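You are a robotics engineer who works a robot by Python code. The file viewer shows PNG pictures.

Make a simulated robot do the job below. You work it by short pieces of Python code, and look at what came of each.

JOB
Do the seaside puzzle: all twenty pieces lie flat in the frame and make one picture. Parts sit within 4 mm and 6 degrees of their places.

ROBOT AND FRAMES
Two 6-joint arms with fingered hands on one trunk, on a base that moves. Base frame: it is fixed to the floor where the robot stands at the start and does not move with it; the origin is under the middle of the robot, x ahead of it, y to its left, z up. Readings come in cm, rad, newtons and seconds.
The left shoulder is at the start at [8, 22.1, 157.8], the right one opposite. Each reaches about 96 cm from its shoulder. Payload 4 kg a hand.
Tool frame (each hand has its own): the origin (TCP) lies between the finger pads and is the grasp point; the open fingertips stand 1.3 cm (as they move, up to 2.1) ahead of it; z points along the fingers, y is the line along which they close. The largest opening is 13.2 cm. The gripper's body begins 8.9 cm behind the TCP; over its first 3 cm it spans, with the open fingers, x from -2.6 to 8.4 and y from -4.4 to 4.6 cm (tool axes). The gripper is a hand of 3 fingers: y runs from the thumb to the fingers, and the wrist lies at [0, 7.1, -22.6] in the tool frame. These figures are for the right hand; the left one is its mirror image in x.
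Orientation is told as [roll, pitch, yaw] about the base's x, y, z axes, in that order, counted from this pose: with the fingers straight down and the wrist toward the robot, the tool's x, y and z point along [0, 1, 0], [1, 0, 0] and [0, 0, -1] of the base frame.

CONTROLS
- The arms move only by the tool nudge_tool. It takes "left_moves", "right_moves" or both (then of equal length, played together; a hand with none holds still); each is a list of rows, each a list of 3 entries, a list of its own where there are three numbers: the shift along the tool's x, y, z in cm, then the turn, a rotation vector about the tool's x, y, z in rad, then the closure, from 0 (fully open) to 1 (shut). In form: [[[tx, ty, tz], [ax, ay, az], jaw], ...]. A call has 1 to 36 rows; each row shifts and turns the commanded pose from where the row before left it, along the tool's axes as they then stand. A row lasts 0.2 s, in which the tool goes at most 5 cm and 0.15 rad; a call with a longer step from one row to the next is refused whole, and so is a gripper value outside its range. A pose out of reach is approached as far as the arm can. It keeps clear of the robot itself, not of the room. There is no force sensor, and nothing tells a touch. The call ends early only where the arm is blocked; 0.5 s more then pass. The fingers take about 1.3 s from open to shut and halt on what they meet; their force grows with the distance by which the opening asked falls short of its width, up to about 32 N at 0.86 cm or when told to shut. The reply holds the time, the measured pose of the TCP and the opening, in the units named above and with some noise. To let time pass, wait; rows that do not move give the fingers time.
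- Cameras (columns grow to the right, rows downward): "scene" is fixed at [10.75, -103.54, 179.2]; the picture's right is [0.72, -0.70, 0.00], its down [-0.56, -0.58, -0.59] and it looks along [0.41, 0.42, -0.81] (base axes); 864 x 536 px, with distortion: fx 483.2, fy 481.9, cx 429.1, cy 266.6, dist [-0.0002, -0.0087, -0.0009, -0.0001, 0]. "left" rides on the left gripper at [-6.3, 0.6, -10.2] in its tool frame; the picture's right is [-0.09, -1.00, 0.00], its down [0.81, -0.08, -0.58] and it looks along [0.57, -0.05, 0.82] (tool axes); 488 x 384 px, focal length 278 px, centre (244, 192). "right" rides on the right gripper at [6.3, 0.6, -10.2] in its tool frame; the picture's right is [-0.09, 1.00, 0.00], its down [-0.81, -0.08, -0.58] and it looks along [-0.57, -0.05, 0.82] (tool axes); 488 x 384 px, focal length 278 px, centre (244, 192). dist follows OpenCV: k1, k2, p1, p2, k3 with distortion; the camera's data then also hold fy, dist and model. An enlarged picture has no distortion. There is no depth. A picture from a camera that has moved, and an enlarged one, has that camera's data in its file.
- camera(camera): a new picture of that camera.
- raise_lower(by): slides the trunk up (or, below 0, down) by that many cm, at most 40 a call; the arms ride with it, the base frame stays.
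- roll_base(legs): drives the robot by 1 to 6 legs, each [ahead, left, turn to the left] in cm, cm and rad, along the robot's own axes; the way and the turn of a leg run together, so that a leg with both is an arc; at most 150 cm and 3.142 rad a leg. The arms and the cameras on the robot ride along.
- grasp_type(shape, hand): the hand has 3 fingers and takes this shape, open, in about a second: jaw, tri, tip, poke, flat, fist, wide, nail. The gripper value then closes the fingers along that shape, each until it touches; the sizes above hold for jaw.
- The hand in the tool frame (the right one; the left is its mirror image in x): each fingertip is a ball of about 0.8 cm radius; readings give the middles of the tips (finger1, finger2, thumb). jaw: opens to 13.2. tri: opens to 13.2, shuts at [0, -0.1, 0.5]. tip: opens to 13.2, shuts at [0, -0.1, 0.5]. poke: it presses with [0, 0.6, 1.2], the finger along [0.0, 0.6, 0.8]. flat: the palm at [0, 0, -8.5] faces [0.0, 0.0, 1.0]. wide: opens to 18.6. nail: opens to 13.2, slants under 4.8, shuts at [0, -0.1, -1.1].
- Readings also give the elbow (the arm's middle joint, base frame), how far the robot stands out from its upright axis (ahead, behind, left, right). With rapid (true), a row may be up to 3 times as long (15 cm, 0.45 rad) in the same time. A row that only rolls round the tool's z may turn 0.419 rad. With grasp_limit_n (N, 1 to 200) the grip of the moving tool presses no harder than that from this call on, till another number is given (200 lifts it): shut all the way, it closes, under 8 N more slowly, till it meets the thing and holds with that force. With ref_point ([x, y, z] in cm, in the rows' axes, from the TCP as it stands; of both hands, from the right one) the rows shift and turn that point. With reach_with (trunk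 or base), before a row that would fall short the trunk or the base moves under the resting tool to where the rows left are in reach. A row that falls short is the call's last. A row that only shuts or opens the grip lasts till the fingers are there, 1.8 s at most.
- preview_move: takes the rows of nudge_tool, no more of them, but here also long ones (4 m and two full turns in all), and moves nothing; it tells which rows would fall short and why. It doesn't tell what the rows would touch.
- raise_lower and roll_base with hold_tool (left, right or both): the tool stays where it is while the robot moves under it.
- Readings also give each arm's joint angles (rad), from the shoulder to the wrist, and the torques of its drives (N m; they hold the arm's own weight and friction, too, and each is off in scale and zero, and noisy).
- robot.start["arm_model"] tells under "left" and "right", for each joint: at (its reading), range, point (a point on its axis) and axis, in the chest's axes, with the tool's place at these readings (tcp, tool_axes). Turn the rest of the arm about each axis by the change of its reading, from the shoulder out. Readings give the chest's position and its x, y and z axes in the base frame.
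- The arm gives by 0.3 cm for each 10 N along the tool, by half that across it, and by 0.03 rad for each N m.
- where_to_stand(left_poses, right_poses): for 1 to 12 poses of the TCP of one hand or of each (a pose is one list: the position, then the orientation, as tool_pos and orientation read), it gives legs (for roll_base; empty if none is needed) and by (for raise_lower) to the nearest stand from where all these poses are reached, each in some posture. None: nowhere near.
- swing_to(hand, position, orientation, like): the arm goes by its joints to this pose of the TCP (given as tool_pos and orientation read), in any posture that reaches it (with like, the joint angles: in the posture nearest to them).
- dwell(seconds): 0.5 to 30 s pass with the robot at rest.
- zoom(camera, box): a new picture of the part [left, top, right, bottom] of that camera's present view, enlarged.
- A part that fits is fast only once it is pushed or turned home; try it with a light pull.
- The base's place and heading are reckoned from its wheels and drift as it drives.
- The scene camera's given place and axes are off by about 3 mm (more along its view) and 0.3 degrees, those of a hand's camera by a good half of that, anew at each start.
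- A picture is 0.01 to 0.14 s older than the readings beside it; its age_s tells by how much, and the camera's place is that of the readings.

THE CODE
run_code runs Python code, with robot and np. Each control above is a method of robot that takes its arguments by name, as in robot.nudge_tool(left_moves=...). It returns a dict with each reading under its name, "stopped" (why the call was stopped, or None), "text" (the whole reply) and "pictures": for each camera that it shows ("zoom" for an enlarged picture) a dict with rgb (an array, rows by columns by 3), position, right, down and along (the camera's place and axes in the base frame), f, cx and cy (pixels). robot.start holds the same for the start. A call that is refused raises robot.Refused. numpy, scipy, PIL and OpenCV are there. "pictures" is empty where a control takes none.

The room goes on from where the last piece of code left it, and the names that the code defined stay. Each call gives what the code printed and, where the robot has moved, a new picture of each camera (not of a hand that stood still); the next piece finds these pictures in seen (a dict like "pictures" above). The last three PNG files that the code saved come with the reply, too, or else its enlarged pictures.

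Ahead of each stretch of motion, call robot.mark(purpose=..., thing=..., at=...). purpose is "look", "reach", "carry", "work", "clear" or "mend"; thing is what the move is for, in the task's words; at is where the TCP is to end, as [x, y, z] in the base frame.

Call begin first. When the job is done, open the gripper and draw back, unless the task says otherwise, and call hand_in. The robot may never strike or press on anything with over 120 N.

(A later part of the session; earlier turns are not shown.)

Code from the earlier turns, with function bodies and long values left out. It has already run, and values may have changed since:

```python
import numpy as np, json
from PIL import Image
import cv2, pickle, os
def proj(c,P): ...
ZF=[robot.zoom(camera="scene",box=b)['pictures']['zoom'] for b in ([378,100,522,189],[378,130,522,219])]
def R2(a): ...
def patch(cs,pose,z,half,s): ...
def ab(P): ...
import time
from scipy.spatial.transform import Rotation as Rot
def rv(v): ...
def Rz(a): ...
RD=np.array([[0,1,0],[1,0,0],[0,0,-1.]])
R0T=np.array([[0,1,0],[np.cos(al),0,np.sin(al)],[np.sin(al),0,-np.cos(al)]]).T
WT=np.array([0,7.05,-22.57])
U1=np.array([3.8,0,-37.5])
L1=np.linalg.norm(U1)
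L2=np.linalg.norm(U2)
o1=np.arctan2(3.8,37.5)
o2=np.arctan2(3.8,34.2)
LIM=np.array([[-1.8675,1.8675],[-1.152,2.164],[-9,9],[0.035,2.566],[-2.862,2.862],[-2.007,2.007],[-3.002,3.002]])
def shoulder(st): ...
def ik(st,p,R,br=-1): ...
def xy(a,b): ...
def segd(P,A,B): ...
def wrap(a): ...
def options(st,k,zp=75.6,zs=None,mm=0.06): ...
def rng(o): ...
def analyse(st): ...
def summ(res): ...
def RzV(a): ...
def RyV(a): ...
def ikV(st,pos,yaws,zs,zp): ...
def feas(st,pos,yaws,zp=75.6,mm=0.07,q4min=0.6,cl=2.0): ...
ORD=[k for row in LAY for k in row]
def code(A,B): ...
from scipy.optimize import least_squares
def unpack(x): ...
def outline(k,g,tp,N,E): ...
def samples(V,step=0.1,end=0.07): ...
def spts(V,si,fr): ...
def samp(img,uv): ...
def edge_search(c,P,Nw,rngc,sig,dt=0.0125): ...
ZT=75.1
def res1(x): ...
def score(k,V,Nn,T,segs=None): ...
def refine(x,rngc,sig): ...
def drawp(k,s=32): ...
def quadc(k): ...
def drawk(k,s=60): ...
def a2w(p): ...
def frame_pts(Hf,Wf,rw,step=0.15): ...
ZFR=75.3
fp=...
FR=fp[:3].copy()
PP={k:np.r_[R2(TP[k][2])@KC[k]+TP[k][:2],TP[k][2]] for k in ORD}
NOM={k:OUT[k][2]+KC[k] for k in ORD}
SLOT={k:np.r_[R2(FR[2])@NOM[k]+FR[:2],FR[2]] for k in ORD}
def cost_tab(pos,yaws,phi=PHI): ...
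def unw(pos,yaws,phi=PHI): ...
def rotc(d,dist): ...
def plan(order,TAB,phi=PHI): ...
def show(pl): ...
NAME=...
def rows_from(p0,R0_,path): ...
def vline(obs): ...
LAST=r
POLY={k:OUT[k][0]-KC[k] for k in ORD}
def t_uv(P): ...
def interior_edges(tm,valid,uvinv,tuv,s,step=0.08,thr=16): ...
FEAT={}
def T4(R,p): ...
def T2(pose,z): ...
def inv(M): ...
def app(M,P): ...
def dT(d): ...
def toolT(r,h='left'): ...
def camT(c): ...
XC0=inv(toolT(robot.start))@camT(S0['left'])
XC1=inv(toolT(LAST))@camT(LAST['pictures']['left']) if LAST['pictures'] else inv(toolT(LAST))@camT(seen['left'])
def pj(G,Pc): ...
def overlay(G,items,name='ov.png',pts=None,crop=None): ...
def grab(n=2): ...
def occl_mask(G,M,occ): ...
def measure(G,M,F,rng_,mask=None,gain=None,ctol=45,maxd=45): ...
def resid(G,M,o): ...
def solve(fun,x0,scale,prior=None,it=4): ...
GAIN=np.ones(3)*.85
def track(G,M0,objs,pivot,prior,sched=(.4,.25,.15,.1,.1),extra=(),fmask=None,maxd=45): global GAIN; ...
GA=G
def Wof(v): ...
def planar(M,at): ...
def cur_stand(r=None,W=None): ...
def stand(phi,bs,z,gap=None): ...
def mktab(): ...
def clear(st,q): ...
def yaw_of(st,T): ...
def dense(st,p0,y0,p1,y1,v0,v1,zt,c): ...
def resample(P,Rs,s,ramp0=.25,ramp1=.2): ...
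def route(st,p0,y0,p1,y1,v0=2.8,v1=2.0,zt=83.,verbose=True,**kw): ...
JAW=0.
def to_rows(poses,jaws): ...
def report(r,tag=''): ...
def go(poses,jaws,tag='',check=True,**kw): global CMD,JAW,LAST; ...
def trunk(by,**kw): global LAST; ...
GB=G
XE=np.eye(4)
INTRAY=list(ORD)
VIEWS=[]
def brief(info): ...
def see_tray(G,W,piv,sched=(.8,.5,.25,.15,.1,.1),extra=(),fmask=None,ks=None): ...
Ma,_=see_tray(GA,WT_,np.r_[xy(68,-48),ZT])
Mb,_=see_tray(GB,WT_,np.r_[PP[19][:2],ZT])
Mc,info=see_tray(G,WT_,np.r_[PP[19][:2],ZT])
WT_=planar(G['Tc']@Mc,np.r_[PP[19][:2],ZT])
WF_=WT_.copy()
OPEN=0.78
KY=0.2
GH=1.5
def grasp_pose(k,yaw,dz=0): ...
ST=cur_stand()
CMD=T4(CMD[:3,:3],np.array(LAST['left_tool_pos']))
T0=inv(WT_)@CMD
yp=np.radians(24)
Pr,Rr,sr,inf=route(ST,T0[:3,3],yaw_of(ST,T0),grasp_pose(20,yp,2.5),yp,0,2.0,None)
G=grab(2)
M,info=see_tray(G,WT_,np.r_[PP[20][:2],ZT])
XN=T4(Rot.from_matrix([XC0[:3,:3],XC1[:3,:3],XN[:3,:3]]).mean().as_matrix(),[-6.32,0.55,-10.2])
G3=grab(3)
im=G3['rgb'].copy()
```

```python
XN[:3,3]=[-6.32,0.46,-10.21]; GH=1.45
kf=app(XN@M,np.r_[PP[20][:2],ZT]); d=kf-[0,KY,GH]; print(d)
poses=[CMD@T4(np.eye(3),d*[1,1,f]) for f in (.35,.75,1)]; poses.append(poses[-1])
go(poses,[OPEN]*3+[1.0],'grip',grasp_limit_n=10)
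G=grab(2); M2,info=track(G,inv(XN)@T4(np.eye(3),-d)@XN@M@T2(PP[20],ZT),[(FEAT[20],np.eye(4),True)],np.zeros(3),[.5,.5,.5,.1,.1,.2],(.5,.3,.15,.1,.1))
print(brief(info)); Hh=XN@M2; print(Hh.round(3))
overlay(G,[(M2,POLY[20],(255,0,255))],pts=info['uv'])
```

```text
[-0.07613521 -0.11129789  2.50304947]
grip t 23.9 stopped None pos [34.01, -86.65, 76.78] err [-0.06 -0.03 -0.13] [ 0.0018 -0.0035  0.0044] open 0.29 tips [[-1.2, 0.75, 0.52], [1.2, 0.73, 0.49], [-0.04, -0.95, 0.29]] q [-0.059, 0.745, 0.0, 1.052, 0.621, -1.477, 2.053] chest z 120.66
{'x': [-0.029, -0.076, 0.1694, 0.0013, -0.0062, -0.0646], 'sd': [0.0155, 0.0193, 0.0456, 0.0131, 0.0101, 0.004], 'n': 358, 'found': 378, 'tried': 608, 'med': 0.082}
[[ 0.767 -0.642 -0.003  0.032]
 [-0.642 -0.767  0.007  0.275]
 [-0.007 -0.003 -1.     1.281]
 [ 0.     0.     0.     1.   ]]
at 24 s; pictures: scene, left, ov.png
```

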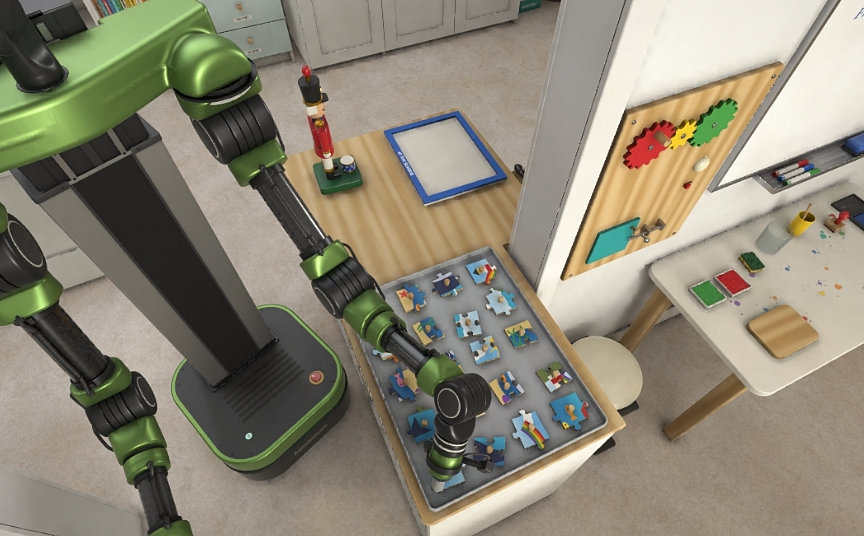

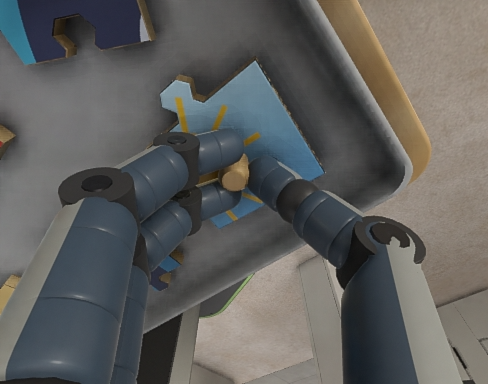

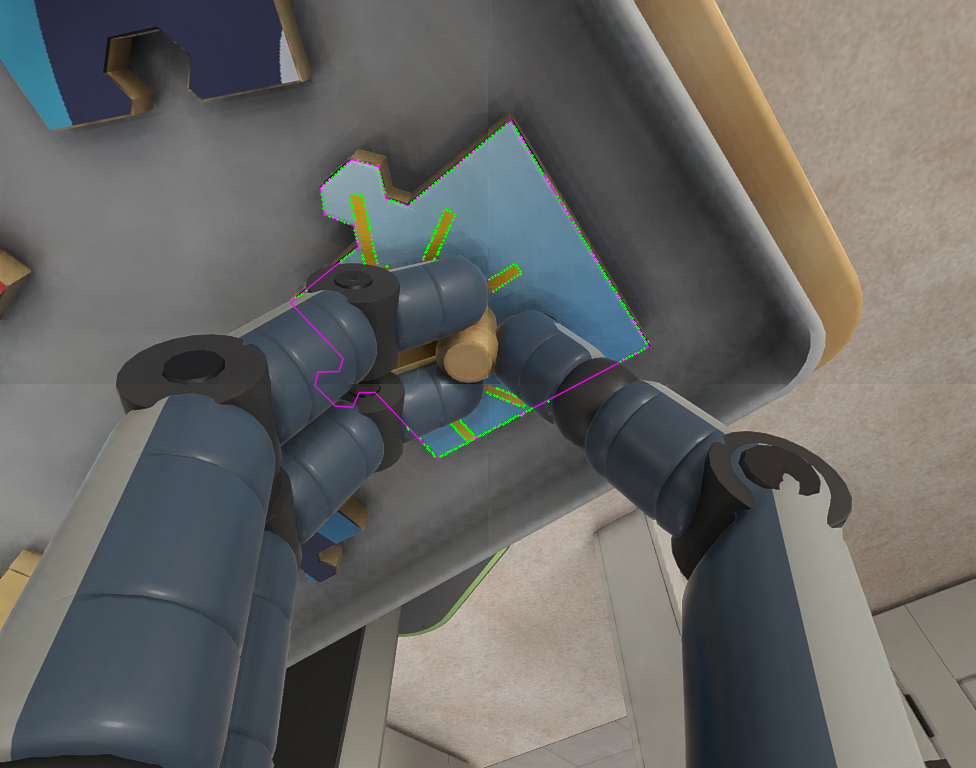

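```python
robot.mark(purpose="carry",thing=NAME[20],at=app(WF_,np.r_[SLOT[20][:2],76.8]).round(1).tolist())
poses=[CMD@T4(np.eye(3),[0,0,-z]) for z in (.6,1.6,2.8)]
go(poses,[1.0]*3,'lift')
G=grab(2); M3,info=track(G,M2,[(FEAT[20],np.eye(4),True)],np.zeros(3),[.5,.5,.5,.1,.1,.2],(.5,.3,.15,.1,.1))
print(brief(info)); print((XN@M3).round(3))
overlay(G,[(M3,POLY[20],(255,0,255))],pts=info['uv']); GHOLD=G
```

```text
lift t 25.0 stopped None pos [34.13, -86.46, 79.45] err [ 0.06  0.16 -0.26] [ 0.0001 -0.0045  0.0044] open 0.28 tips [[-1.2, 0.75, 0.52], [1.19, 0.54, 0.51], [-0.04, -0.95, 0.29]] q [-0.058, 0.756, 0.0, 1.117, 0.62, -1.536, 2.093] chest z 120.66
{'x': [0.0027, 0.0056, -0.0094, 0.0075, 0.0004, -0.0004], 'sd': [0.0162, 0.0182, 0.045, 0.0124, 0.0097, 0.004], 'n': 363, 'found': 377, 'tried': 608, 'med': 0.08}
[[ 0.767 -0.642  0.002  0.03 ]
 [-0.642 -0.767  0.012  0.269]
 [-0.006 -0.01  -1.     1.29 ]
 [ 0.     0.     0.     1.   ]]
at 25 s; pictures: scene, left, ov.png
```

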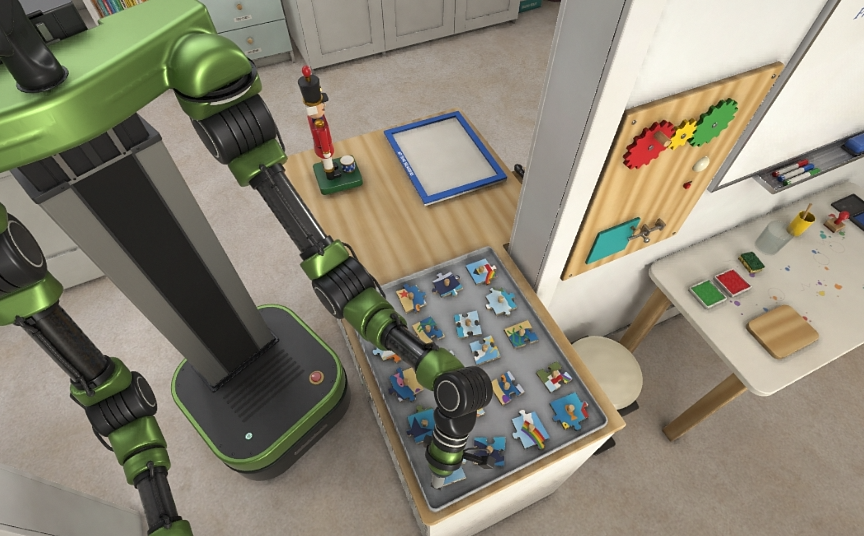

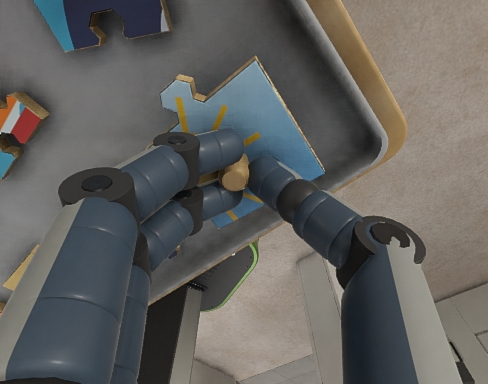

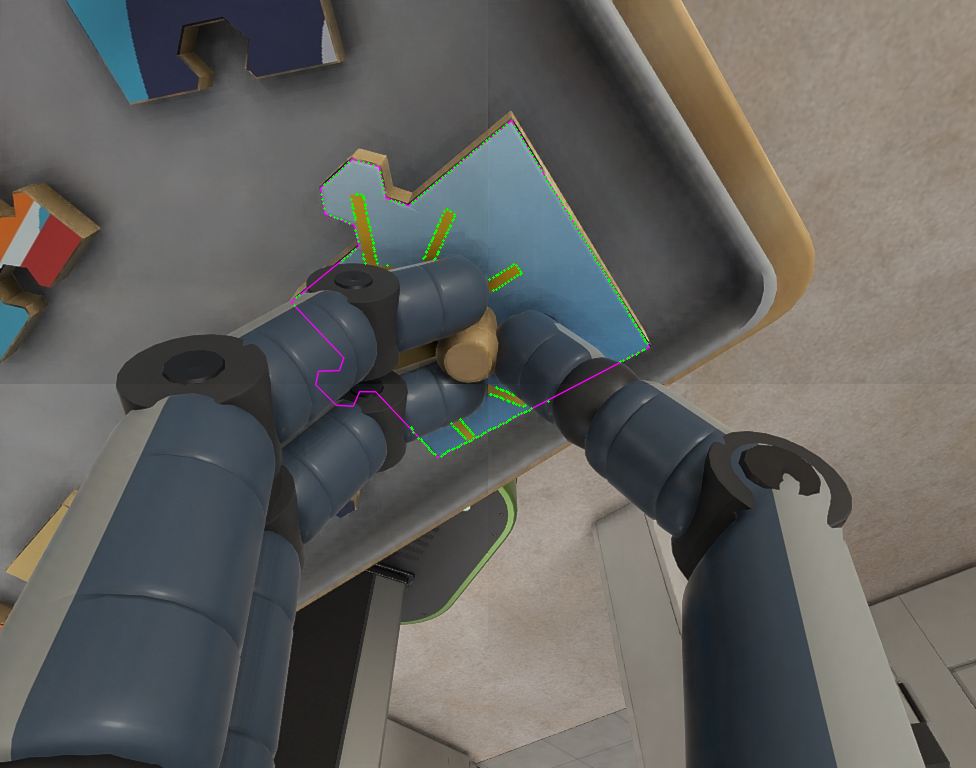

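```python
FM=np.zeros((768,976),np.uint8)
cv2.fillPoly(FM,[np.array([(0,768),(0,700),(130,420),(116,380),(130,352),(200,333),(230,335),(300,295),(312,275),(350,262),(395,268),(450,255),(478,262),(490,285),(490,310),(498,335),(498,362),(486,380),(486,400),(465,422),(410,440),(405,462),(380,474),(350,505),(303,545),(300,650),(283,768)])],1)
cv2.fillPoly(FM,[np.array([(497,330),(520,308),(550,312),(600,355),(625,362),(645,380),(680,392),(728,430),(770,430),(820,452),(852,500),(848,525),(836,528),(925,768),(680,768),(685,600),(672,560),(675,535),(640,510),(590,470),(580,445),(555,425),(540,398),(505,375),(496,355)])],1)
FM=cv2.dilate(FM,np.ones((9,9),np.uint8))
HND=XN@M3
def place_pose(k,H,dz,near):
    """upright tool pose (map) that puts the held piece dz above its slot"""
    yaw=SLOT[k][2]-np.arctan2((RD@H[:3,:3])[1,0],(RD@H[:3,:3])[0,0]); yaw=near+wrap(yaw-near)
    return np.r_[SLOT[k][:2],ZFR+dz]-Rz(yaw)@RD@H[:3,3],yaw
ST=cur_stand(); T0=inv(WT_)@CMD; p1,y1=place_pose(20,HND,3.0,np.radians(-155)); print(np.degrees(y1),ST)
print(ik(ST,p1-[0,0,3],Rz(y1)@RD))
Pr,Rr,sr,inf=route(ST,T0[:3,3],yaw_of(ST,T0),p1,y1,0.3,0.5)
poses=[WT_@T4(R,p) for p,R in zip(Pr,Rr)]
print(robot.preview_move(left_moves=to_rows(poses+[T4(np.eye(3),[0,0,-3.3])@poses[-1]],[1]*(len(poses)+1)))['text'])
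```

```text
-151.10871141269652 [np.float64(14.566765536105162), np.float64(-16.228868752097807), np.float64(-1.5277382663857857), np.float64(120.33931602655935)]
[ 1.64942598  0.99954055  0.          0.56248006 -0.3064644  -0.92209936
 -2.65407403]
route {'c': -8, 'dz': 0, 'n': 35, 'mg': np.float64(-0.2), 'cl': [4.3, 3.0, 0.2], 'tilt': np.float64(0.78), 'q4': np.float64(0.68), 'jump': np.float64(0.26), 'low': np.float64(78.4), 'pen': np.float64(97.8)}
left hand would fall short: row 12, 13, 14, 15, 16, 17, 18, 19, 20, 21, 22 (row 12: joint 5 at its end (1 is at the shoulder); short by 1.5 cm and 0.052 rad; another posture of the arm reaches the last pose; with reach_with the robot looks for a place from which the rows are in reach)
left fingertips at the last pose, as now bent (base frame): [[108.7, -4.0, 76.1], [110.1, -5.9, 76.1], [110.8, -4.0, 76.3]]
at 25 s; pictures: scene
```

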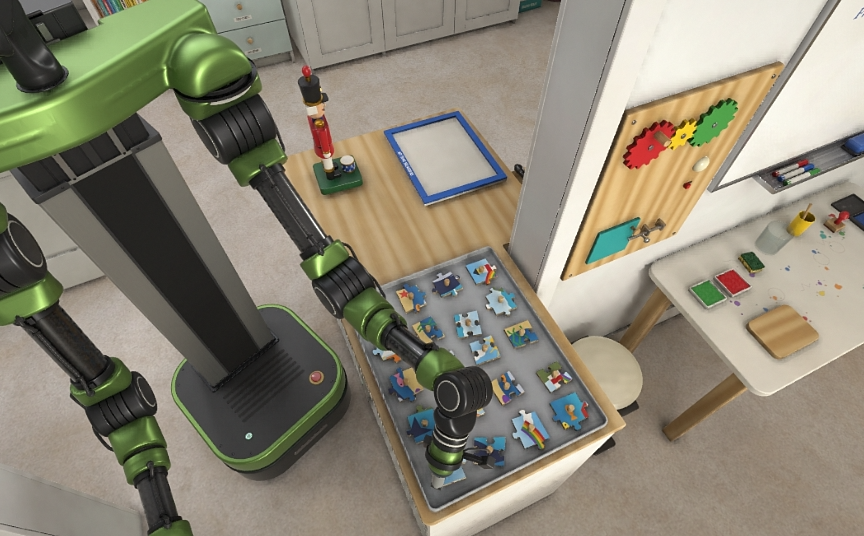

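```python
def ikP(st,p,R):
    S=shoulder(st); W=p+R@WT; d=(W-S)@Rz(st[2]); q1=np.arctan2(d[:,1],d[:,0]); r=np.hypot(d[:,0],d[:,1]); D=np.linalg.norm(d,axis=-1)
    cb=(D*D-L1*L1-L2*L2)/(2*L1*L2); bend=np.arccos(np.clip(cb,-.999,.999)); q4=bend+o1+o2
    q2=np.arctan2(r,-d[:,2])-np.arctan2(L2*np.sin(bend),L1+L2*np.cos(bend))-o1
    A=RzV(st[2]+q1); M=np.swapaxes(A@RyV(-(q2+q4)),-1,-2)@R@R0T.T
    b=np.arccos(np.clip(M[:,2,2],-1,1)); q5=np.arctan2(M[:,1,2],M[:,0,2]); q7=np.unwrap(np.arctan2(M[:,2,1],-M[:,2,0]))
    q=np.stack([q1,q2,0*q1,q4,q5,-b,q7],-1); E=S+A@RyV(-q2)@U1
    sph=[(S+(E-S)*t,7.5 if t<.3 else 5.5) for t in np.linspace(0,1,7)]+[(E,7)]+[(E+(W-E)*t,5) for t in np.linspace(0,1,7)]+[(W,7)]
    sph+=[(p+R@np.array(v),r) for v,r in [((0,2.5,-17),4.5),((0,0,-12),5.2),((-6.5,.6,-11),2.5),((0,0,-6),4.6),((0,4.5,-4),2.5),((0,-4.5,-4),2.5),((0,0,1),4.7)]]
    Pp=np.stack([s[0] for s in sph],-2); r=np.array([s[1] for s in sph]); A=ab(Pp)
    dn=np.hypot(np.hypot(A[...,0]-62.5,A[...,1]-18.2),np.maximum(A[...,2]-108,0))-4.5-r
    dw=np.hypot(np.maximum(98.3-A[...,0],0),np.maximum(np.maximum(A[...,1]+27.5,-44-A[...,1]),0))-r
    dt=(np.hypot(np.maximum(50-A[...,0],0),np.maximum(A[...,2]-77,0))-r)[...,:16]
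    return q,D,np.stack([dn.min(-1),dw.min(-1),dt.min(-1)],-1)
LOWP=np.array([[4.5*np.cos(a),4.5*np.sin(a),2.1] for a in np.arange(8)*np.pi/4]+[[0,7.5,-3],[0,-7.5,-3],[-8.5,.6,-9.5]])
def route(st,p0,y0,p1,y1,v0=2.8,v1=2.0,zt=83.,verbose=True,wt=1.0,**kw):
    d=np.linalg.norm((p1-p0)[:2]); sc=min(.4,7/max(d,1e-3)); t=np.linspace(0,1,9)[1:]; SZ=[(0,p0[2])]; za=p0[2]+v0; zb=p1[2]+v1
    if v0>0: SZ+=[(0,p0[2]+v0*u) for u in t]
    if zt is None: SZ+=[(u,za+(zb-za)*u) for u in np.linspace(0,1,60)[1:]]
    else:
        z0_,z1_=max(zt,za+.5),max(zt,zb+.5)
        SZ+=[(sc*u*u,z0_-(z0_-za)*(1-u)**2) for u in t]+[(sc+(1-2*sc)*u,z0_+(z1_-z0_)*u*u*(3-2*u)) for u in np.linspace(0,1,50)[1:]]+[(1-sc*(1-u)**2,z1_-(z1_-zb)*u*u) for u in t]
    if v1>0: SZ+=[(1,zb-v1*u) for u in t]
    s,z=np.array(SZ).T; S=shoulder(st); e=(p1-p0)[:2]/max(d,1e-3); n=np.array([-e[1],e[0]]); n=n*np.sign(n@(S[:2]-(p0+p1)[:2]/2))
    B=np.stack([np.sin(np.pi*m*s) for m in range(1,6)],1); env=np.clip(np.minimum(s,1-s)/.1,0,1); env=env*env*(3-2*env)
    def mk(x):
        x=x.reshape(5,5); P=np.c_[p0[:2]+(s+B@x[0]*.1)[:,None]*(p1-p0)[:2]+(B@x[1]*10)[:,None]*n,z+env*(B@x[2])*5]; Y=y0+(y1-y0)*s+B@x[3]*.5
        rad=P[:,:2]-S[:2]; rad/=np.linalg.norm(rad,axis=1,keepdims=True); tl=env*(B@x[4])*.4
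        return P,Rot.from_rotvec(np.c_[rad[:,1],-rad[:,0],0*s]*tl[:,None]).as_matrix()@RzV(Y)@RD,tl
    P,R,_=mk(np.zeros(25)); q,D,cl=ikP(st,P,R); me=np.minimum(q-LIM[:,0],LIM[:,1]-q)
    me[-1,6]=LIM[6,1]-abs(wrap(q[-1,6]))
    clt=np.minimum(5.,np.minimum(cl[0],cl[-1])-.2); mt=np.minimum(.1,np.minimum(me[0],me[-1])-.01); Dm=max(70.3,D[0],D[-1]); lowt=np.minimum(z-2.15,79.5)
    def terms(x):
        P,R,tl=mk(x); q,D,cl=ikP(st,P,R); a=np.linalg.norm(np.diff(P,axis=0),axis=1)/4.7
        b=np.arccos(np.clip((np.einsum('nij,nij->n',R[1:],R[:-1])-1)/2,-1,1))/.142; dl=(a**4+b**4+1e-8)**.25
        return P,R,tl,q,D,cl,dl,a,np.minimum(q-LIM[:,0],LIM[:,1]-q),(P[:,None,2]+LOWP@R[:,2,:].T.reshape(3,-1)[:,:].T[:,:,None].squeeze(-1).T if False else P[:,None,2]+np.einsum('nj,mj->nm',R[:,2,:],LOWP)).min(1)
    def res(x):
        P,R,tl,q,D,cl,dl,a,mg,low=terms(x)
        return np.r_[np.sqrt(dl+.3*a),.7*wt*tl,(25*np.maximum(mt-mg,0)).ravel(),(1.2*np.maximum(clt-cl,0)).ravel(),2*np.maximum(D-Dm,0),2*np.maximum(lowt-low,0),(x.reshape(5,5)*np.array([.15,.5,1,1.6,2.4])).ravel()]
    inits=[np.zeros(25)]; inits[0][5]=.5
    if q[0,6]*q[-1,6]<0:
        for sg in (1,-1,0):
            x=np.zeros((5,5)); x[3,0]=sg*np.sign(y1-y0)*1.5; x[4,0]=1.3; x[4,1]=sg*.8; x[2,0]=.8; inits.append(x.ravel())
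    best=min((least_squares(res,x,max_nfev=60) for x in inits),key=lambda r:r.cost)
    P,R,tl,q,D,cl,dl,a,mg,low=terms(best.x); Pr,Rr,sr=resample(P,R,s,**kw)
    inf=dict(n=len(Pr),mg=round(float(mg.min()),2),cl=cl.min(0).round(1).tolist(),tilt=round(float(np.abs(tl).max()),2),D=round(float(D.max()),1),low=round(float((low-lowt).min()),1),zmax=round(float(P[:,2].max()),1),len=round(float(a.sum()*4.7)),d=round(d),cost=round(2*best.cost,1))
    inf['ok']=bool(inf['mg']>.02 and min(inf['cl'])>1.5 and inf['D']<71.2 and inf['low']>-.6)
    if verbose: print('route',inf)
    return Pr,Rr,sr,inf
t0=time.time()
Pr,Rr,sr,inf=route(ST,T0[:3,3],yaw_of(ST,T0),p1,y1,0.3,0.5); print(time.time()-t0)
for p,R in list(zip(Pr,Rr))[::3]: print(ab(p).round(0),round(np.degrees(np.arccos(-R[2,2]))),ik(ST,p,R).round(2))
```

```text
route {'n': 44, 'mg': 0.09, 'cl': [4.3, 4.9, 4.8], 'tilt': 0.54, 'D': 70.3, 'low': -0.0, 'zmax': 97.2, 'len': 137, 'd': 112, 'cost': np.float64(54.8), 'ok': True}
5.537763357162476
[ 58. -73.  81.] 0 [-0.06  0.78  0.    1.1   0.63 -1.55  2.08]
[ 63. -74.  83.] 2 [ 0.02  0.93  0.    0.88  0.71 -1.71  1.72]
[ 70. -74.  83.] 11 [ 0.1   1.02  0.    0.71  0.66 -1.83  1.21]
[ 75. -73.  83.] 22 [ 0.15  1.01  0.    0.74  0.48 -1.9   0.74]
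[ 81. -72.  83.] 28 [ 0.18  1.06  0.    0.66  0.2  -1.91  0.27]
[ 85. -70.  84.] 31 [ 0.21  1.03  0.    0.71 -0.12 -1.9  -0.16]
[ 89. -65.  85.] 30 [ 0.23  0.92  0.    0.93 -0.43 -1.91 -0.62]
[ 90. -58.  87.] 27 [ 0.28  0.76  0.    1.3  -0.68 -1.91 -1.18]
[ 89. -46.  91.] 21 [ 0.37  0.57  0.    1.77 -0.8  -1.9  -1.83]
[ 88. -32.  96.] 16 [ 0.56  0.49  0.    2.13 -0.72 -1.91 -2.38]
[ 91. -19.  97.] 10 [ 0.88  0.49  0.    2.19 -0.46 -1.9  -2.75]
[96. -6. 93.] 3 [ 1.18  0.54  0.    1.98 -0.28 -1.81 -2.88]
[100.   6.  89.] 0 [ 1.4   0.61  0.    1.69 -0.24 -1.63 -2.86]
[104.  19.  85.] 0 [ 1.56  0.76  0.    1.25 -0.25 -1.36 -2.79]
[108.  27.  81.] 0 [ 1.65  0.98  0.    0.71 -0.28 -1.05 -2.7 ]
at 25 s; pictures: none, as the robot has not moved
```

```python
from scipy.spatial.transform import Slerp
def resample(P,Rs,s,ramp0=.25,ramp1=.2,room=36):
    Rr=Rot.from_matrix(Rs); dl=np.maximum(np.linalg.norm(np.diff(P,axis=0),axis=1)/4.85,(Rr[:-1].inv()*Rr[1:]).magnitude()/.146)+1e-9
    l=np.r_[0,np.cumsum(dl)]
    for n in range(1,200):
        i=np.arange(n); f=np.minimum(1,np.minimum(ramp0+.3*i,ramp1+.3*(n-1-i)))
        if n>room: f=np.minimum(f,.45+.4*np.maximum(np.abs(i-(n//2-.5))-.5,0))
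        if f.sum()>=l[-1]: break
    L=np.cumsum(f)/f.sum()*l[-1]; L[-1]=l[-1]
    return np.stack([np.interp(L,l,P[:,a]) for a in range(3)],1),Slerp(l,Rr)(L).as_matrix(),np.interp(L,l,s)
def go(poses,jaws,tag='',check=True,cut=None,**kw):
    global CMD,LAST,JAW
    n=len(poses); cut=cut or n//2; parts=[(0,n)] if n<=36 else [(0,cut),(cut,n)]
    for a,b in parts:
        rows=to_rows(poses[a:b],jaws[a:b])
        if check:
            pv=robot.preview_move(left_moves=rows)['text']
            if not pv.startswith('every row is in reach'): raise RuntimeError(pv)
        r=robot.nudge_tool(left_moves=rows,**kw); LAST=r; CMD=poses[b-1].copy(); JAW=jaws[b-1]; report(r,tag)
        if r['stopped']: print(r['text']); raise RuntimeError('stopped')
    return r
Pr,Rr,sr,inf=route(ST,T0[:3,3],yaw_of(ST,T0),p1,y1,0.3,0.5)
poses=[WT_@T4(R,p) for p,R in zip(Pr,Rr)]
print(robot.preview_move(left_moves=to_rows(poses[1::2],[1]*len(poses[1::2])))['text'])
go(poses,[1.0]*len(poses),'carry')
G=grab(2); M4,info=track(G,M3,[(FEAT[20],np.eye(4),True)],np.zeros(3),[.5,.5,.5,.1,.1,.2],(.5,.3,.15,.1,.1),fmask=FM)
print(brief(info)); print((XN@M4).round(3))
FH,FW,RW=fp[3:]; RECT=lambda h,w:np.array([[h,w],[h,-w],[-h,-w],[-h,w]])/2
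Mf=inv(G['Tc'])@WF_@T2(FR,ZFR)
def seg(V,n=12): return np.vstack([a+(b-a)*np.linspace(0,1,n,endpoint=False)[:,None] for a,b in zip(V,np.roll(V,-1,0))])
def overlay(G,items,name='ov.png',pts=None,crop=None):
    im=G['rgb'].copy()
    for M,V,col in items:
        V=seg(V) if len(V)==4 else V; Pc=app(M,np.c_[V,np.zeros(len(V))]); ok=Pc[:,2]>2; uv=np.round(pj(G,np.where(ok[:,None],Pc,[0,0,1.]))*16).clip(-1e6,1e6).astype(int)
        for i in range(len(V)):
            j=(i+1)%len(V)
            if ok[i] and ok[j]: cv2.line(im,tuple(uv[i].tolist()),tuple(uv[j].tolist()),col,1,cv2.LINE_AA,4)
    if pts is not None:
        for p in pts: cv2.circle(im,(int(round(p[0])),int(round(p[1]))),1,(0,255,0),-1)
    if crop: im=im[crop[1]:crop[3],crop[0]:crop[2]]
    Image.fromarray(im).save(name)
overlay(G,[(M4,POLY[20],(255,0,255)),(Mf,RECT(FH,FW),(255,255,0)),(Mf,RECT(FH+2*RW,FW+2*RW),(255,255,0))],pts=info['uv'])
```

```text
route {'n': 44, 'mg': 0.09, 'cl': [4.3, 4.9, 4.8], 'tilt': 0.54, 'D': 70.3, 'low': -0.0, 'zmax': 97.2, 'len': 137, 'd': 112, 'cost': np.float64(54.8), 'ok': True}
every row is in reach
left fingertips at the last pose, as now bent (base frame): [[108.7, -4.0, 79.4], [110.2, -5.9, 79.4], [110.9, -4.0, 79.6]]
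carry t 30.3 stopped None pos [69.31, -80.71, 86.89] err [ 0.17  0.11 -0.05] [ 0.0034 -0.0002  0.0062] open 0.28 tips [[-1.2, 0.75, 0.52], [1.19, 0.54, 0.51], [-0.04, -0.95, 0.29]] q [0.278, 0.756, 0.0, 1.304, -0.684, -1.918, -1.171] chest z 120.58
carry t 35.4 stopped None pos [110.0, -4.55, 79.71] err [-0.23  0.18 -0.19] [0.0001 0.0036 0.0036] open 0.28 tips [[-1.22, 0.72, 0.48], [1.19, 0.54, 0.51], [-0.04, -0.95, 0.29]] q [1.653, 0.979, 0.0, 0.695, -0.283, -1.03, -2.695] chest z 120.54
{'x': [0.0058, -0.0415, 0.0134, 0.009, -0.0039, -0.0027], 'sd': [0.0178, 0.0194, 0.0492, 0.0161, 0.0104, 0.0046], 'n': 311, 'found': 315, 'tried': 320, 'med': 0.052}
[[ 0.769 -0.64   0.005  0.061]
 [-0.64  -0.768  0.022  0.297]
 [-0.01  -0.019 -1.     1.277]
 [ 0.     0.     0.     1.   ]]
at 35 s; pictures: scene, left, ov.png
```

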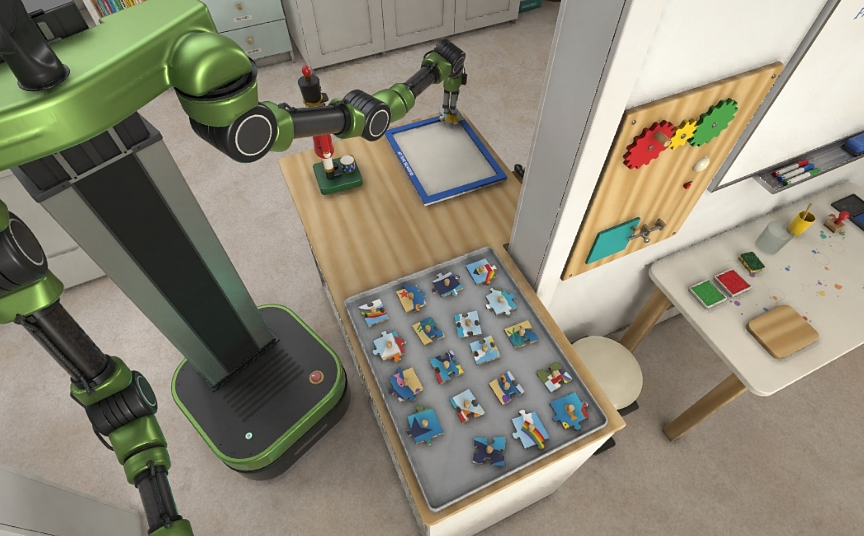

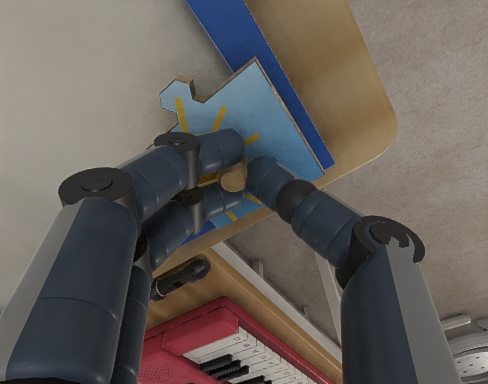

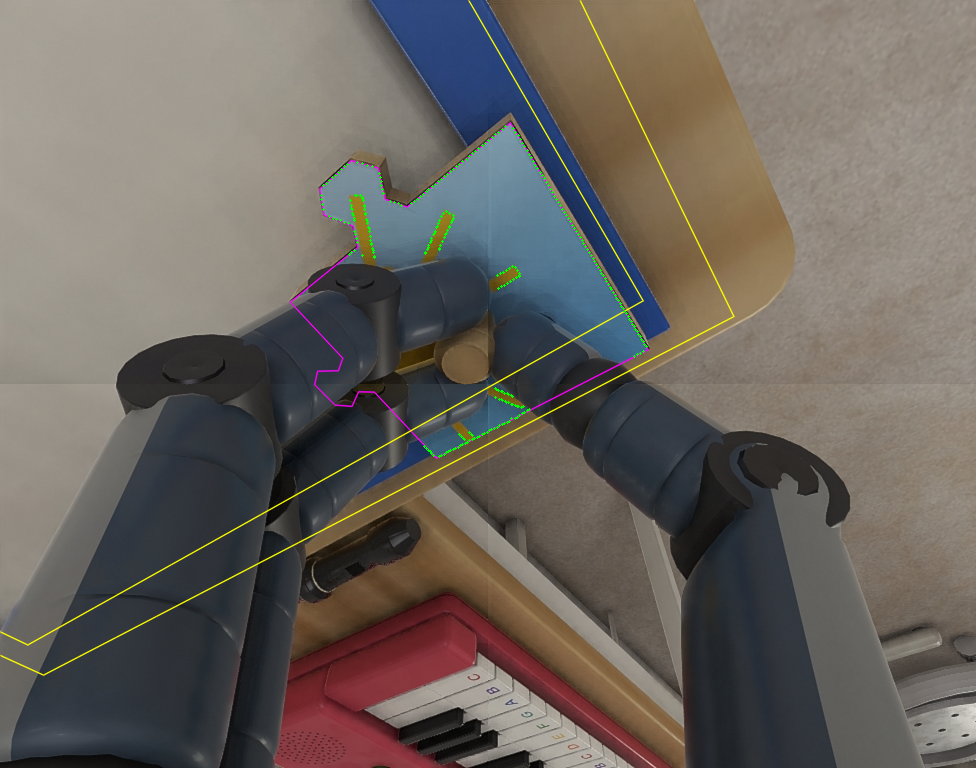

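```python
P,Nn,kind=frame_pts(FH,FW,RW,0.1); Nn=np.where(kind[:,None]==1,Nn,Nn)   # normals point off the rail
Pw=np.c_[(P-.3*Nn)@R2(FR[2]).T+FR[:2],np.full(len(P),ZFR)]
blue=np.median(samp(ZF[0]['fl'],proj(ZF[0],Pw)),0); print(blue)
# extend the outer edges right into the corners
FF=dict(P=P,n=Nn,ca=np.tile(blue,(len(P),1)),cb=np.full((len(P),3),np.nan),out=np.ones(len(P),bool))
tmF=patch(ZF,FR,ZFR,18,40); m=np.zeros(tmF.shape[:2],bool); m[int((18+FH/2+.2)*40):int((18+FH/2+RW-.2)*40),int(10*40):int(26*40)]=True
Pi,ni,ca,cb=interior_edges(tmF,m,lambda uv:18-(uv[:,::-1]+.5)/40,lambda P:(18-P[...,::-1])*40-.5,40,0.15,50); print(len(Pi))
FTXT=dict(P=Pi,n=ni,ca=ca,cb=cb,out=np.zeros(len(Pi),bool))
def linepts(M,a,b): return pj(G,app(M,np.array([np.r_[a,0],np.r_[b,0]])))
def ld(l,p): d=l[1]-l[0]; d/=np.linalg.norm(d); return (p[0]-l[0,0])*d[1]-(p[1]-l[0,1])*d[0]
ho,wo=FH/2+RW,FW/2+RW; piv=T4(np.eye(3),np.r_[NOM[20],0])
def f(v):
    M=Mf@piv@T2(v,v[3])@inv(piv)
    return np.r_[pj(G,app(M,np.array([ho,wo,0])))-[669,328],ld(linepts(M,[ho,wo],[ho-8,wo]),(490,0)),ld(linepts(M,[ho,FW/2],[ho-8,FW/2]),(373,0)),ld(linepts(M,[ho,FW/2],[ho-8,FW/2]),(462,144)),ld(linepts(M,[ho,wo],[ho,wo-8]),(363,489))]
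s=least_squares(f,np.zeros(4)); print(s.x.round(3),s.fun.round(1))
Mf1=Mf@piv@T2(s.x,s.x[3])@inv(piv)
Mf2,info=track(G,Mf1,[(FF,np.eye(4),False)],np.r_[NOM[20],0],[.5,.5,.5,.004,.004,.02],(.2,.15,.1,.1),extra=[(M4,'prism',POLY[20])],fmask=FM)
print(brief(info)); rel=inv(Mf2)@M4; print(rel.round(3),NOM[20])
overlay(G,[(M4,POLY[20],(255,0,255)),(Mf2,RECT(FH,FW),(255,255,0)),(Mf2,RECT(FH+2*RW,FW+2*RW),(255,255,0))],pts=info['uv'],crop=(250,0,800,550))
zf=robot.zoom(camera="scene",box=[385,85,529,174])['pictures']['zoom']; im=zf['rgb'].copy()
Tp=T2(FR,ZFR)@rel
cv2.polylines(im,[np.round((proj(zf,app(Tp,np.c_[POLY[20],np.zeros(len(POLY[20]))])))*16).astype(np.int32)],True,(255,0,255),1,cv2.LINE_AA,4)
cv2.polylines(im,[np.round((proj(zf,app(T2(FR,ZFR),np.c_[RECT(FH,FW),np.zeros(4)])))*16).astype(np.int32)],True,(255,255,0),1,cv2.LINE_AA,4)
Image.fromarray(cv2.resize(im[100:350,200:650],None,fx=2,fy=2,interpolation=cv2.INTER_CUBIC)).save('z.png')
```

```text
[ 54.03992  89.61223 157.50143]
428
[-1.425 -1.631 -0.013  1.027] [ 0.5  0.8 -0.1 -1.6  1.9  1.1]
{'x': [0.2018, -0.0225, -0.2413, -0.0003, -0.0001, 0.0094], 'sd': [0.1542, 0.0193, 0.2162, 0.0039, 0.004, 0.0058], 'n': 131, 'found': 131, 'tried': 147, 'med': 0.149}
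[[ 1.0000e+00 -4.0000e-03 -8.0000e-03  9.5990e+00]
 [ 4.0000e-03  1.0000e+00 -2.1000e-02  1.3912e+01]
 [ 8.0000e-03  2.1000e-02  1.0000e+00  2.1330e+00]
 [ 0.0000e+00  0.0000e+00  0.0000e+00  1.0000e+00]] [ 8.70287638 12.4106894 ]
at 35 s; pictures: ov.png, z.png
```

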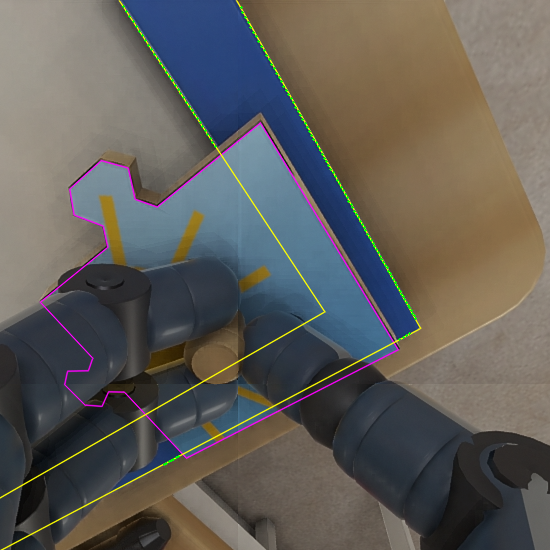

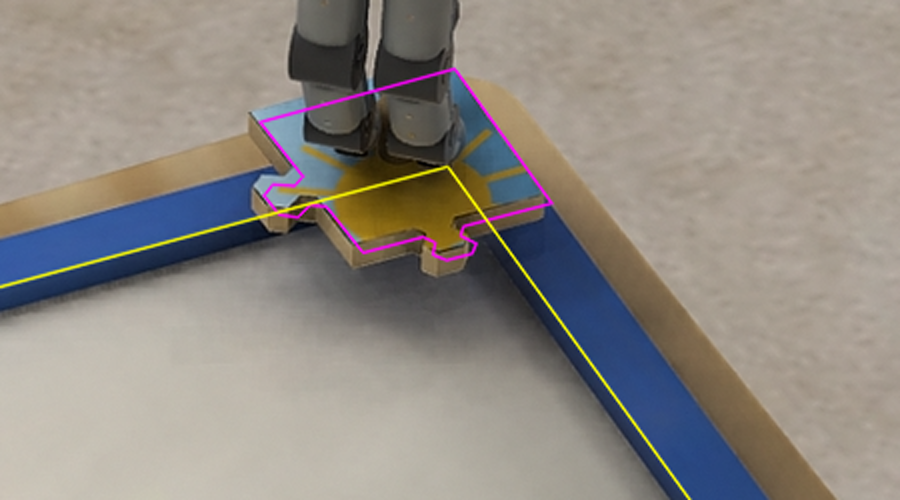

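```python
def sgrab(box):
    z=robot.zoom(camera="scene",box=box)['pictures']['zoom']; return sG(z)
def sG(z): return dict(rgb=z['rgb'],fl=cv2.GaussianBlur(z['rgb'].astype(np.float32),(0,0),0.6),f=z['f'],cx=z['cx'],cy=z['cy'],Tc=camT(z),n=2)
def scaled(F,sg): return {**F,'P':F['P']*sg}
GS=sG(zf); ONE=np.ones(3)
for SIG in (1.0,0.994):
    Mfs=inv(GS['Tc'])@T2(FR,ZFR); Mfs[:3,3]*=SIG; Fs=scaled(FF,SIG)
    rel0=inv(Mf2)@M4; rel0[:2,3]-=(1-SIG)*np.array([FH,FW])/2; x=np.zeros(6); x[2]=.2
    for rg in (.45,.3,.2,.15,.1,.1):
        rel=rel0@dT(x); mk_=cv2.dilate(occl_mask(G,None,[(M4,'prism',POLY[20])])|FM,np.ones((5,5),np.uint8))
        oh=measure(G,M4@inv(rel),Fs,max(rg,.15),mk_,GAIN); os_=measure(GS,Mfs@rel,FEAT[20],rg,None,ONE*.8,maxd=300)
        def fun(x):
            rel=rel0@dT(x); return np.r_[resid(G,M4@inv(rel),oh),resid(GS,Mfs@rel,os_)],np.r_[oh['w'],os_['w']]
        x,sd,r=solve(fun,x,max(rg*4,.4),[.5,.5,.5,.006,.006,.02])
    rel=rel0@dT(x); print(SIG,'rel',rel[:3,3].round(3),Rot.from_matrix(rel[:3,:3]).as_rotvec().round(4),'sd',sd.round(3),len(oh['w']),len(os_['w']),np.median(np.abs(r[:len(oh['w'])])).round(2),np.median(np.abs(r[len(oh['w']):])).round(2),'from corner',(np.array([FH,FW])/2*SIG-rel[:2,3]).round(3))
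overlay(GS,[(Mfs@rel,POLY[20],(255,0,255))],name='z.png',pts=os_['uv'],crop=(280,110,520,280))
Image.open('z.png').resize((960,680),Image.LANCZOS).save('z.png')
Wf=G['Tc']@M4@inv(rel); print('frame in readings',Wf.round(3)); print('tray piece top',(toolT(LAST)[2,3]),app(WT_,np.r_[PP[20][:2],ZT]))
```

```text
1.0 rel [ 9.326 13.934  2.527] [ 0.0199 -0.0109 -0.0027] sd [0.014 0.013 0.018 0.004 0.003 0.003] 135 493 0.21 0.08 from corner [2.499 1.867]
0.994 rel [ 9.269 13.861  2.514] [ 0.0212 -0.0073  0.0014] sd [0.014 0.017 0.019 0.004 0.003 0.004] 134 493 1.02 0.08 from corner [2.485 1.845]
frame in readings [[ 9.5200e-01  3.0700e-01 -1.0000e-03  9.6594e+01]
 [-3.0700e-01  9.5200e-01  0.0000e+00 -1.5303e+01]
 [ 1.0000e-03 -0.0000e+00  1.0000e+00  7.6005e+01]
 [ 0.0000e+00  0.0000e+00  0.0000e+00  1.0000e+00]]
tray piece top 79.71 [ 34.30830263 -86.40574644  75.40881397]
at 35 s; pictures: z.png
```

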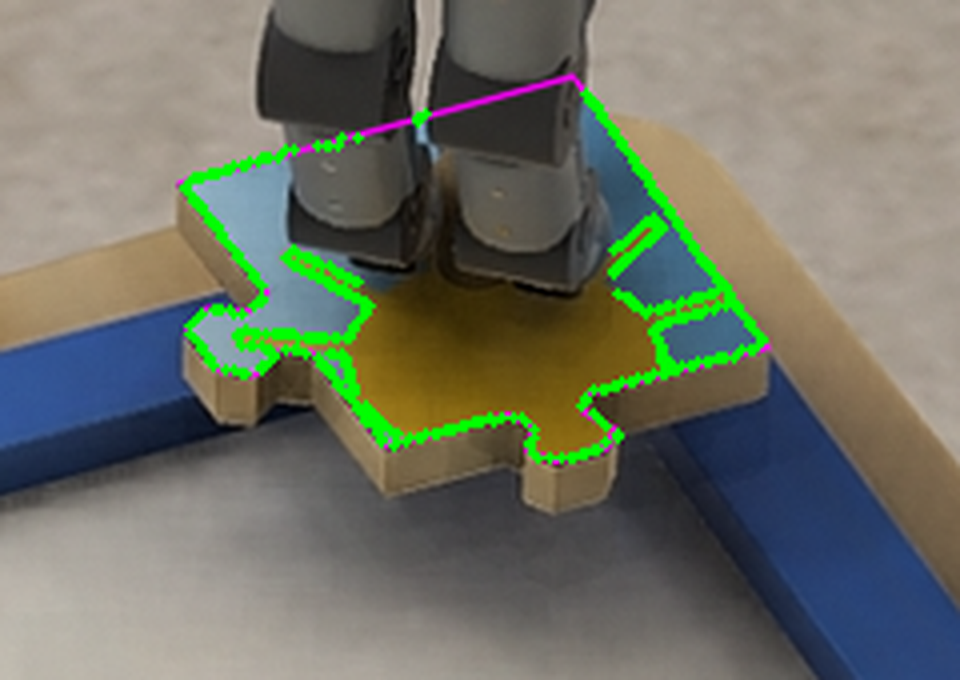

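```python
SIG=0.9975; FHt,FWt,RWt=23.56,31.45,2.0
P,Nn,kind=frame_pts(FHt,FWt,RWt,0.1); FF=dict(P=P,n=Nn,ca=np.tile(blue,(len(P),1)),cb=np.full((len(P),3),np.nan),out=np.ones(len(P),bool)); FTXT=scaled(FTXT,SIG)
def yawz(M): return np.arctan2(M[1,0]-M[0,1],M[0,0]+M[1,1])
def corr(rel,H,tgt,z):
    des=T4(Rz(tgt[2]-yawz(rel))@rel[:3,:3],[tgt[0],tgt[1],z]); return CMD@H@inv(rel)@des@inv(H)
def blend(A,B,fl,fz):
    D=inv(A)@B; w=Rot.from_matrix(D[:3,:3]).as_rotvec(); return A@T4(rv(w*fl),D[:3,3]*[fl,fl,fz])
def joint(G,Mh,k,rel0,GS,sched=(.3,.2,.15,.1,.1)):
    Mfs=inv(GS['Tc'])@T2(FR,ZFR); Mfs[:3,3]*=SIG; x=np.zeros(6)
    for rg in sched:
        rel=rel0@dT(x); mk_=cv2.dilate(occl_mask(G,None,[(Mh,'prism',POLY[k])])|FM,np.ones((5,5),np.uint8))
        oh=measure(G,Mh@inv(rel),FF,max(rg,.15),mk_,GAIN); os_=measure(GS,Mfs@rel,FEAT[k],rg,None,ONE*.8,maxd=300)
        def fun(x):
            rel=rel0@dT(x); return np.r_[resid(G,Mh@inv(rel),oh),resid(GS,Mfs@rel,os_)],np.r_[oh['w'],os_['w']]
        x,sd,r=solve(fun,x,max(rg*4,.5),[.5,.5,.5,.006,.006,.02])
    rel=rel0@dT(x); print('joint rel',(rel[:3,3]-np.r_[NOM[k],0]).round(3),Rot.from_matrix(rel[:3,:3]).as_rotvec().round(4),'sd',sd.round(3),len(oh['w']),len(os_['w']),np.median(np.abs(r[:len(oh['w'])])).round(2),np.median(np.abs(r[len(oh['w']):])).round(2))
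    return rel,oh,os_,Mfs
rel,oh,os_,Mfs=joint(G,M4,20,rel,GS)
HND=XN@M4; B=corr(rel,HND,np.r_[NOM[20],0],1.25); A=CMD.copy()
go([blend(A,B,a,b) for a,b in ((.4,.2),(.85,.6),(1,1))],[1.]*3,'align')
G=grab(2); M5,info=track(G,M4,[(FEAT[20],np.eye(4),True)],np.zeros(3),[.2,.2,.2,.05,.05,.1],(.2,.15,.1,.1),fmask=FM); print(brief(info))
GS=sgrab([385,85,529,174]); rel,oh,os_,Mfs=joint(G,M5,20,T4(rel[:3,:3],np.r_[NOM[20],1.25]),GS)
Mf=M5@inv(rel)
overlay(G,[(M5,POLY[20],(255,0,255)),(Mf,RECT(FHt,FWt),(255,255,0)),(Mf,RECT(FHt+2*RWt,FWt+2*RWt),(255,255,0))],pts=oh['uv'],crop=(250,0,800,550))
```

```text
joint rel [0.588 1.47  2.544] [ 0.0215 -0.0092  0.001 ] sd [0.017 0.015 0.021 0.004 0.004 0.003] 135 491 0.04 0.08
align t 36.5 stopped None pos [109.12, -5.94, 78.49] err [-0.1   0.01 -0.12] [0.0001 0.0036 0.0026] open 0.28 tips [[-1.22, 0.72, 0.48], [1.19, 0.54, 0.51], [0.02, -0.93, 0.35]] q [1.637, 0.918, 0.0, 0.777, -0.29, -1.054, -2.684] chest z 120.54
{'x': [0.001, 0.002, 0.0054, 0.0021, -0.0026, 0.0009], 'sd': [0.0172, 0.0192, 0.0474, 0.0158, 0.01, 0.0045], 'n': 312, 'found': 314, 'tried': 321, 'med': 0.047}
joint rel [ 0.091 -0.021  1.334] [ 0.0215 -0.0132  0.0002] sd [0.015 0.007 0.017 0.003 0.003 0.002] 285 497 0.07 0.09
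at 37 s; pictures: scene, left, ov.png
```

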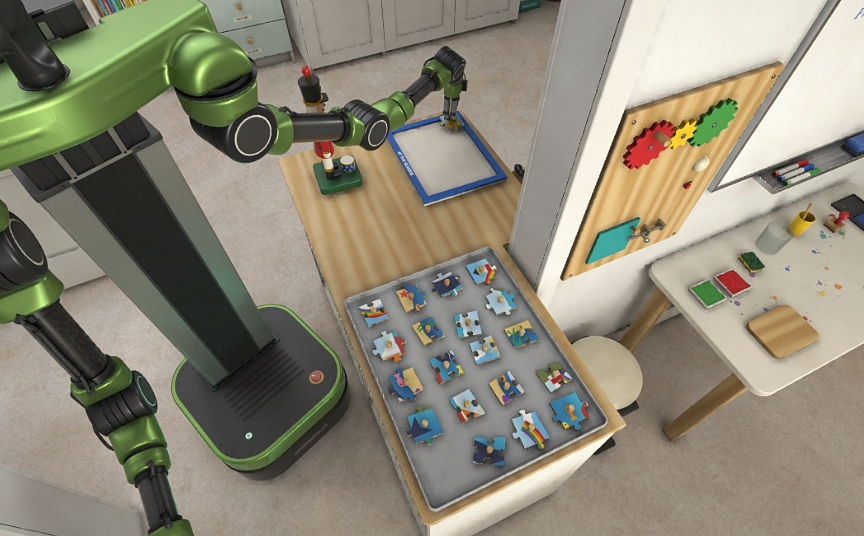

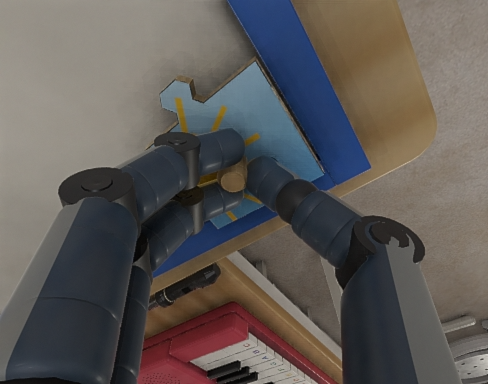

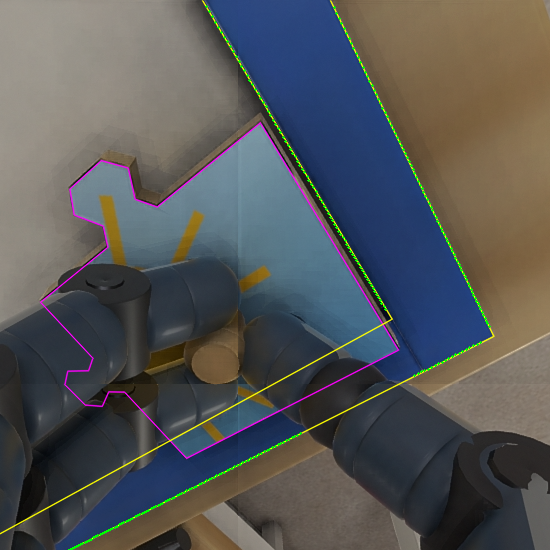

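```python
HND=XN@M5; B=corr(rel,HND,np.r_[NOM[20],0],-0.05); A=CMD.copy()
go([blend(A,B,a,b) for a,b in ((1,.15),(1,.45),(1,.8),(1,1))],[1.]*4,'seat')
G=grab(2); M6,info=track(G,M5,[(FEAT[20],np.eye(4),True)],np.zeros(3),[.2,.2,.2,.05,.05,.1],(.2,.15,.1,.1),fmask=FM); print(brief(info))
GS=sgrab([385,85,529,174]); rel,oh,os_,Mfs=joint(G,M6,20,T4(np.eye(3),np.r_[NOM[20],0.05]),GS)
Mf=M6@inv(rel)
overlay(G,[(M6,POLY[20],(255,0,255)),(Mf,RECT(FHt,FWt),(255,255,0)),(Mf,RECT(FHt+2*RWt,FWt+2*RWt),(255,255,0))],pts=oh['uv'],crop=(250,0,800,550))
Image.fromarray(cv2.resize(GS['rgb'][130:300,290:530],None,fx=4,fy=4,interpolation=cv2.INTER_CUBIC)).save('z.png')
```

```text
seat t 37.7 stopped None pos [109.03, -5.8, 77.28] err [-0.11  0.1   0.06] [0.0001 0.0036 0.0028] open 0.28 tips [[-1.22, 0.72, 0.48], [1.19, 0.54, 0.51], [0.02, -1.02, 0.21]] q [1.639, 0.915, 0.0, 0.747, -0.295, -1.023, -2.676] chest z 120.54
{'x': [-0.0097, -0.0053, 0.03, -0.0201, 0.0091, -0.0005], 'sd': [0.0179, 0.0213, 0.0501, 0.0158, 0.0105, 0.0045], 'n': 294, 'found': 315, 'tried': 320, 'med': 0.054}
joint rel [-0.04  -0.019  0.058] [ 0.0013 -0.0053  0.0006] sd [0.015 0.005 0.016 0.003 0.003 0.002] 341 489 0.12 0.08
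at 38 s; pictures: scene, left, ov.png, z.png
```

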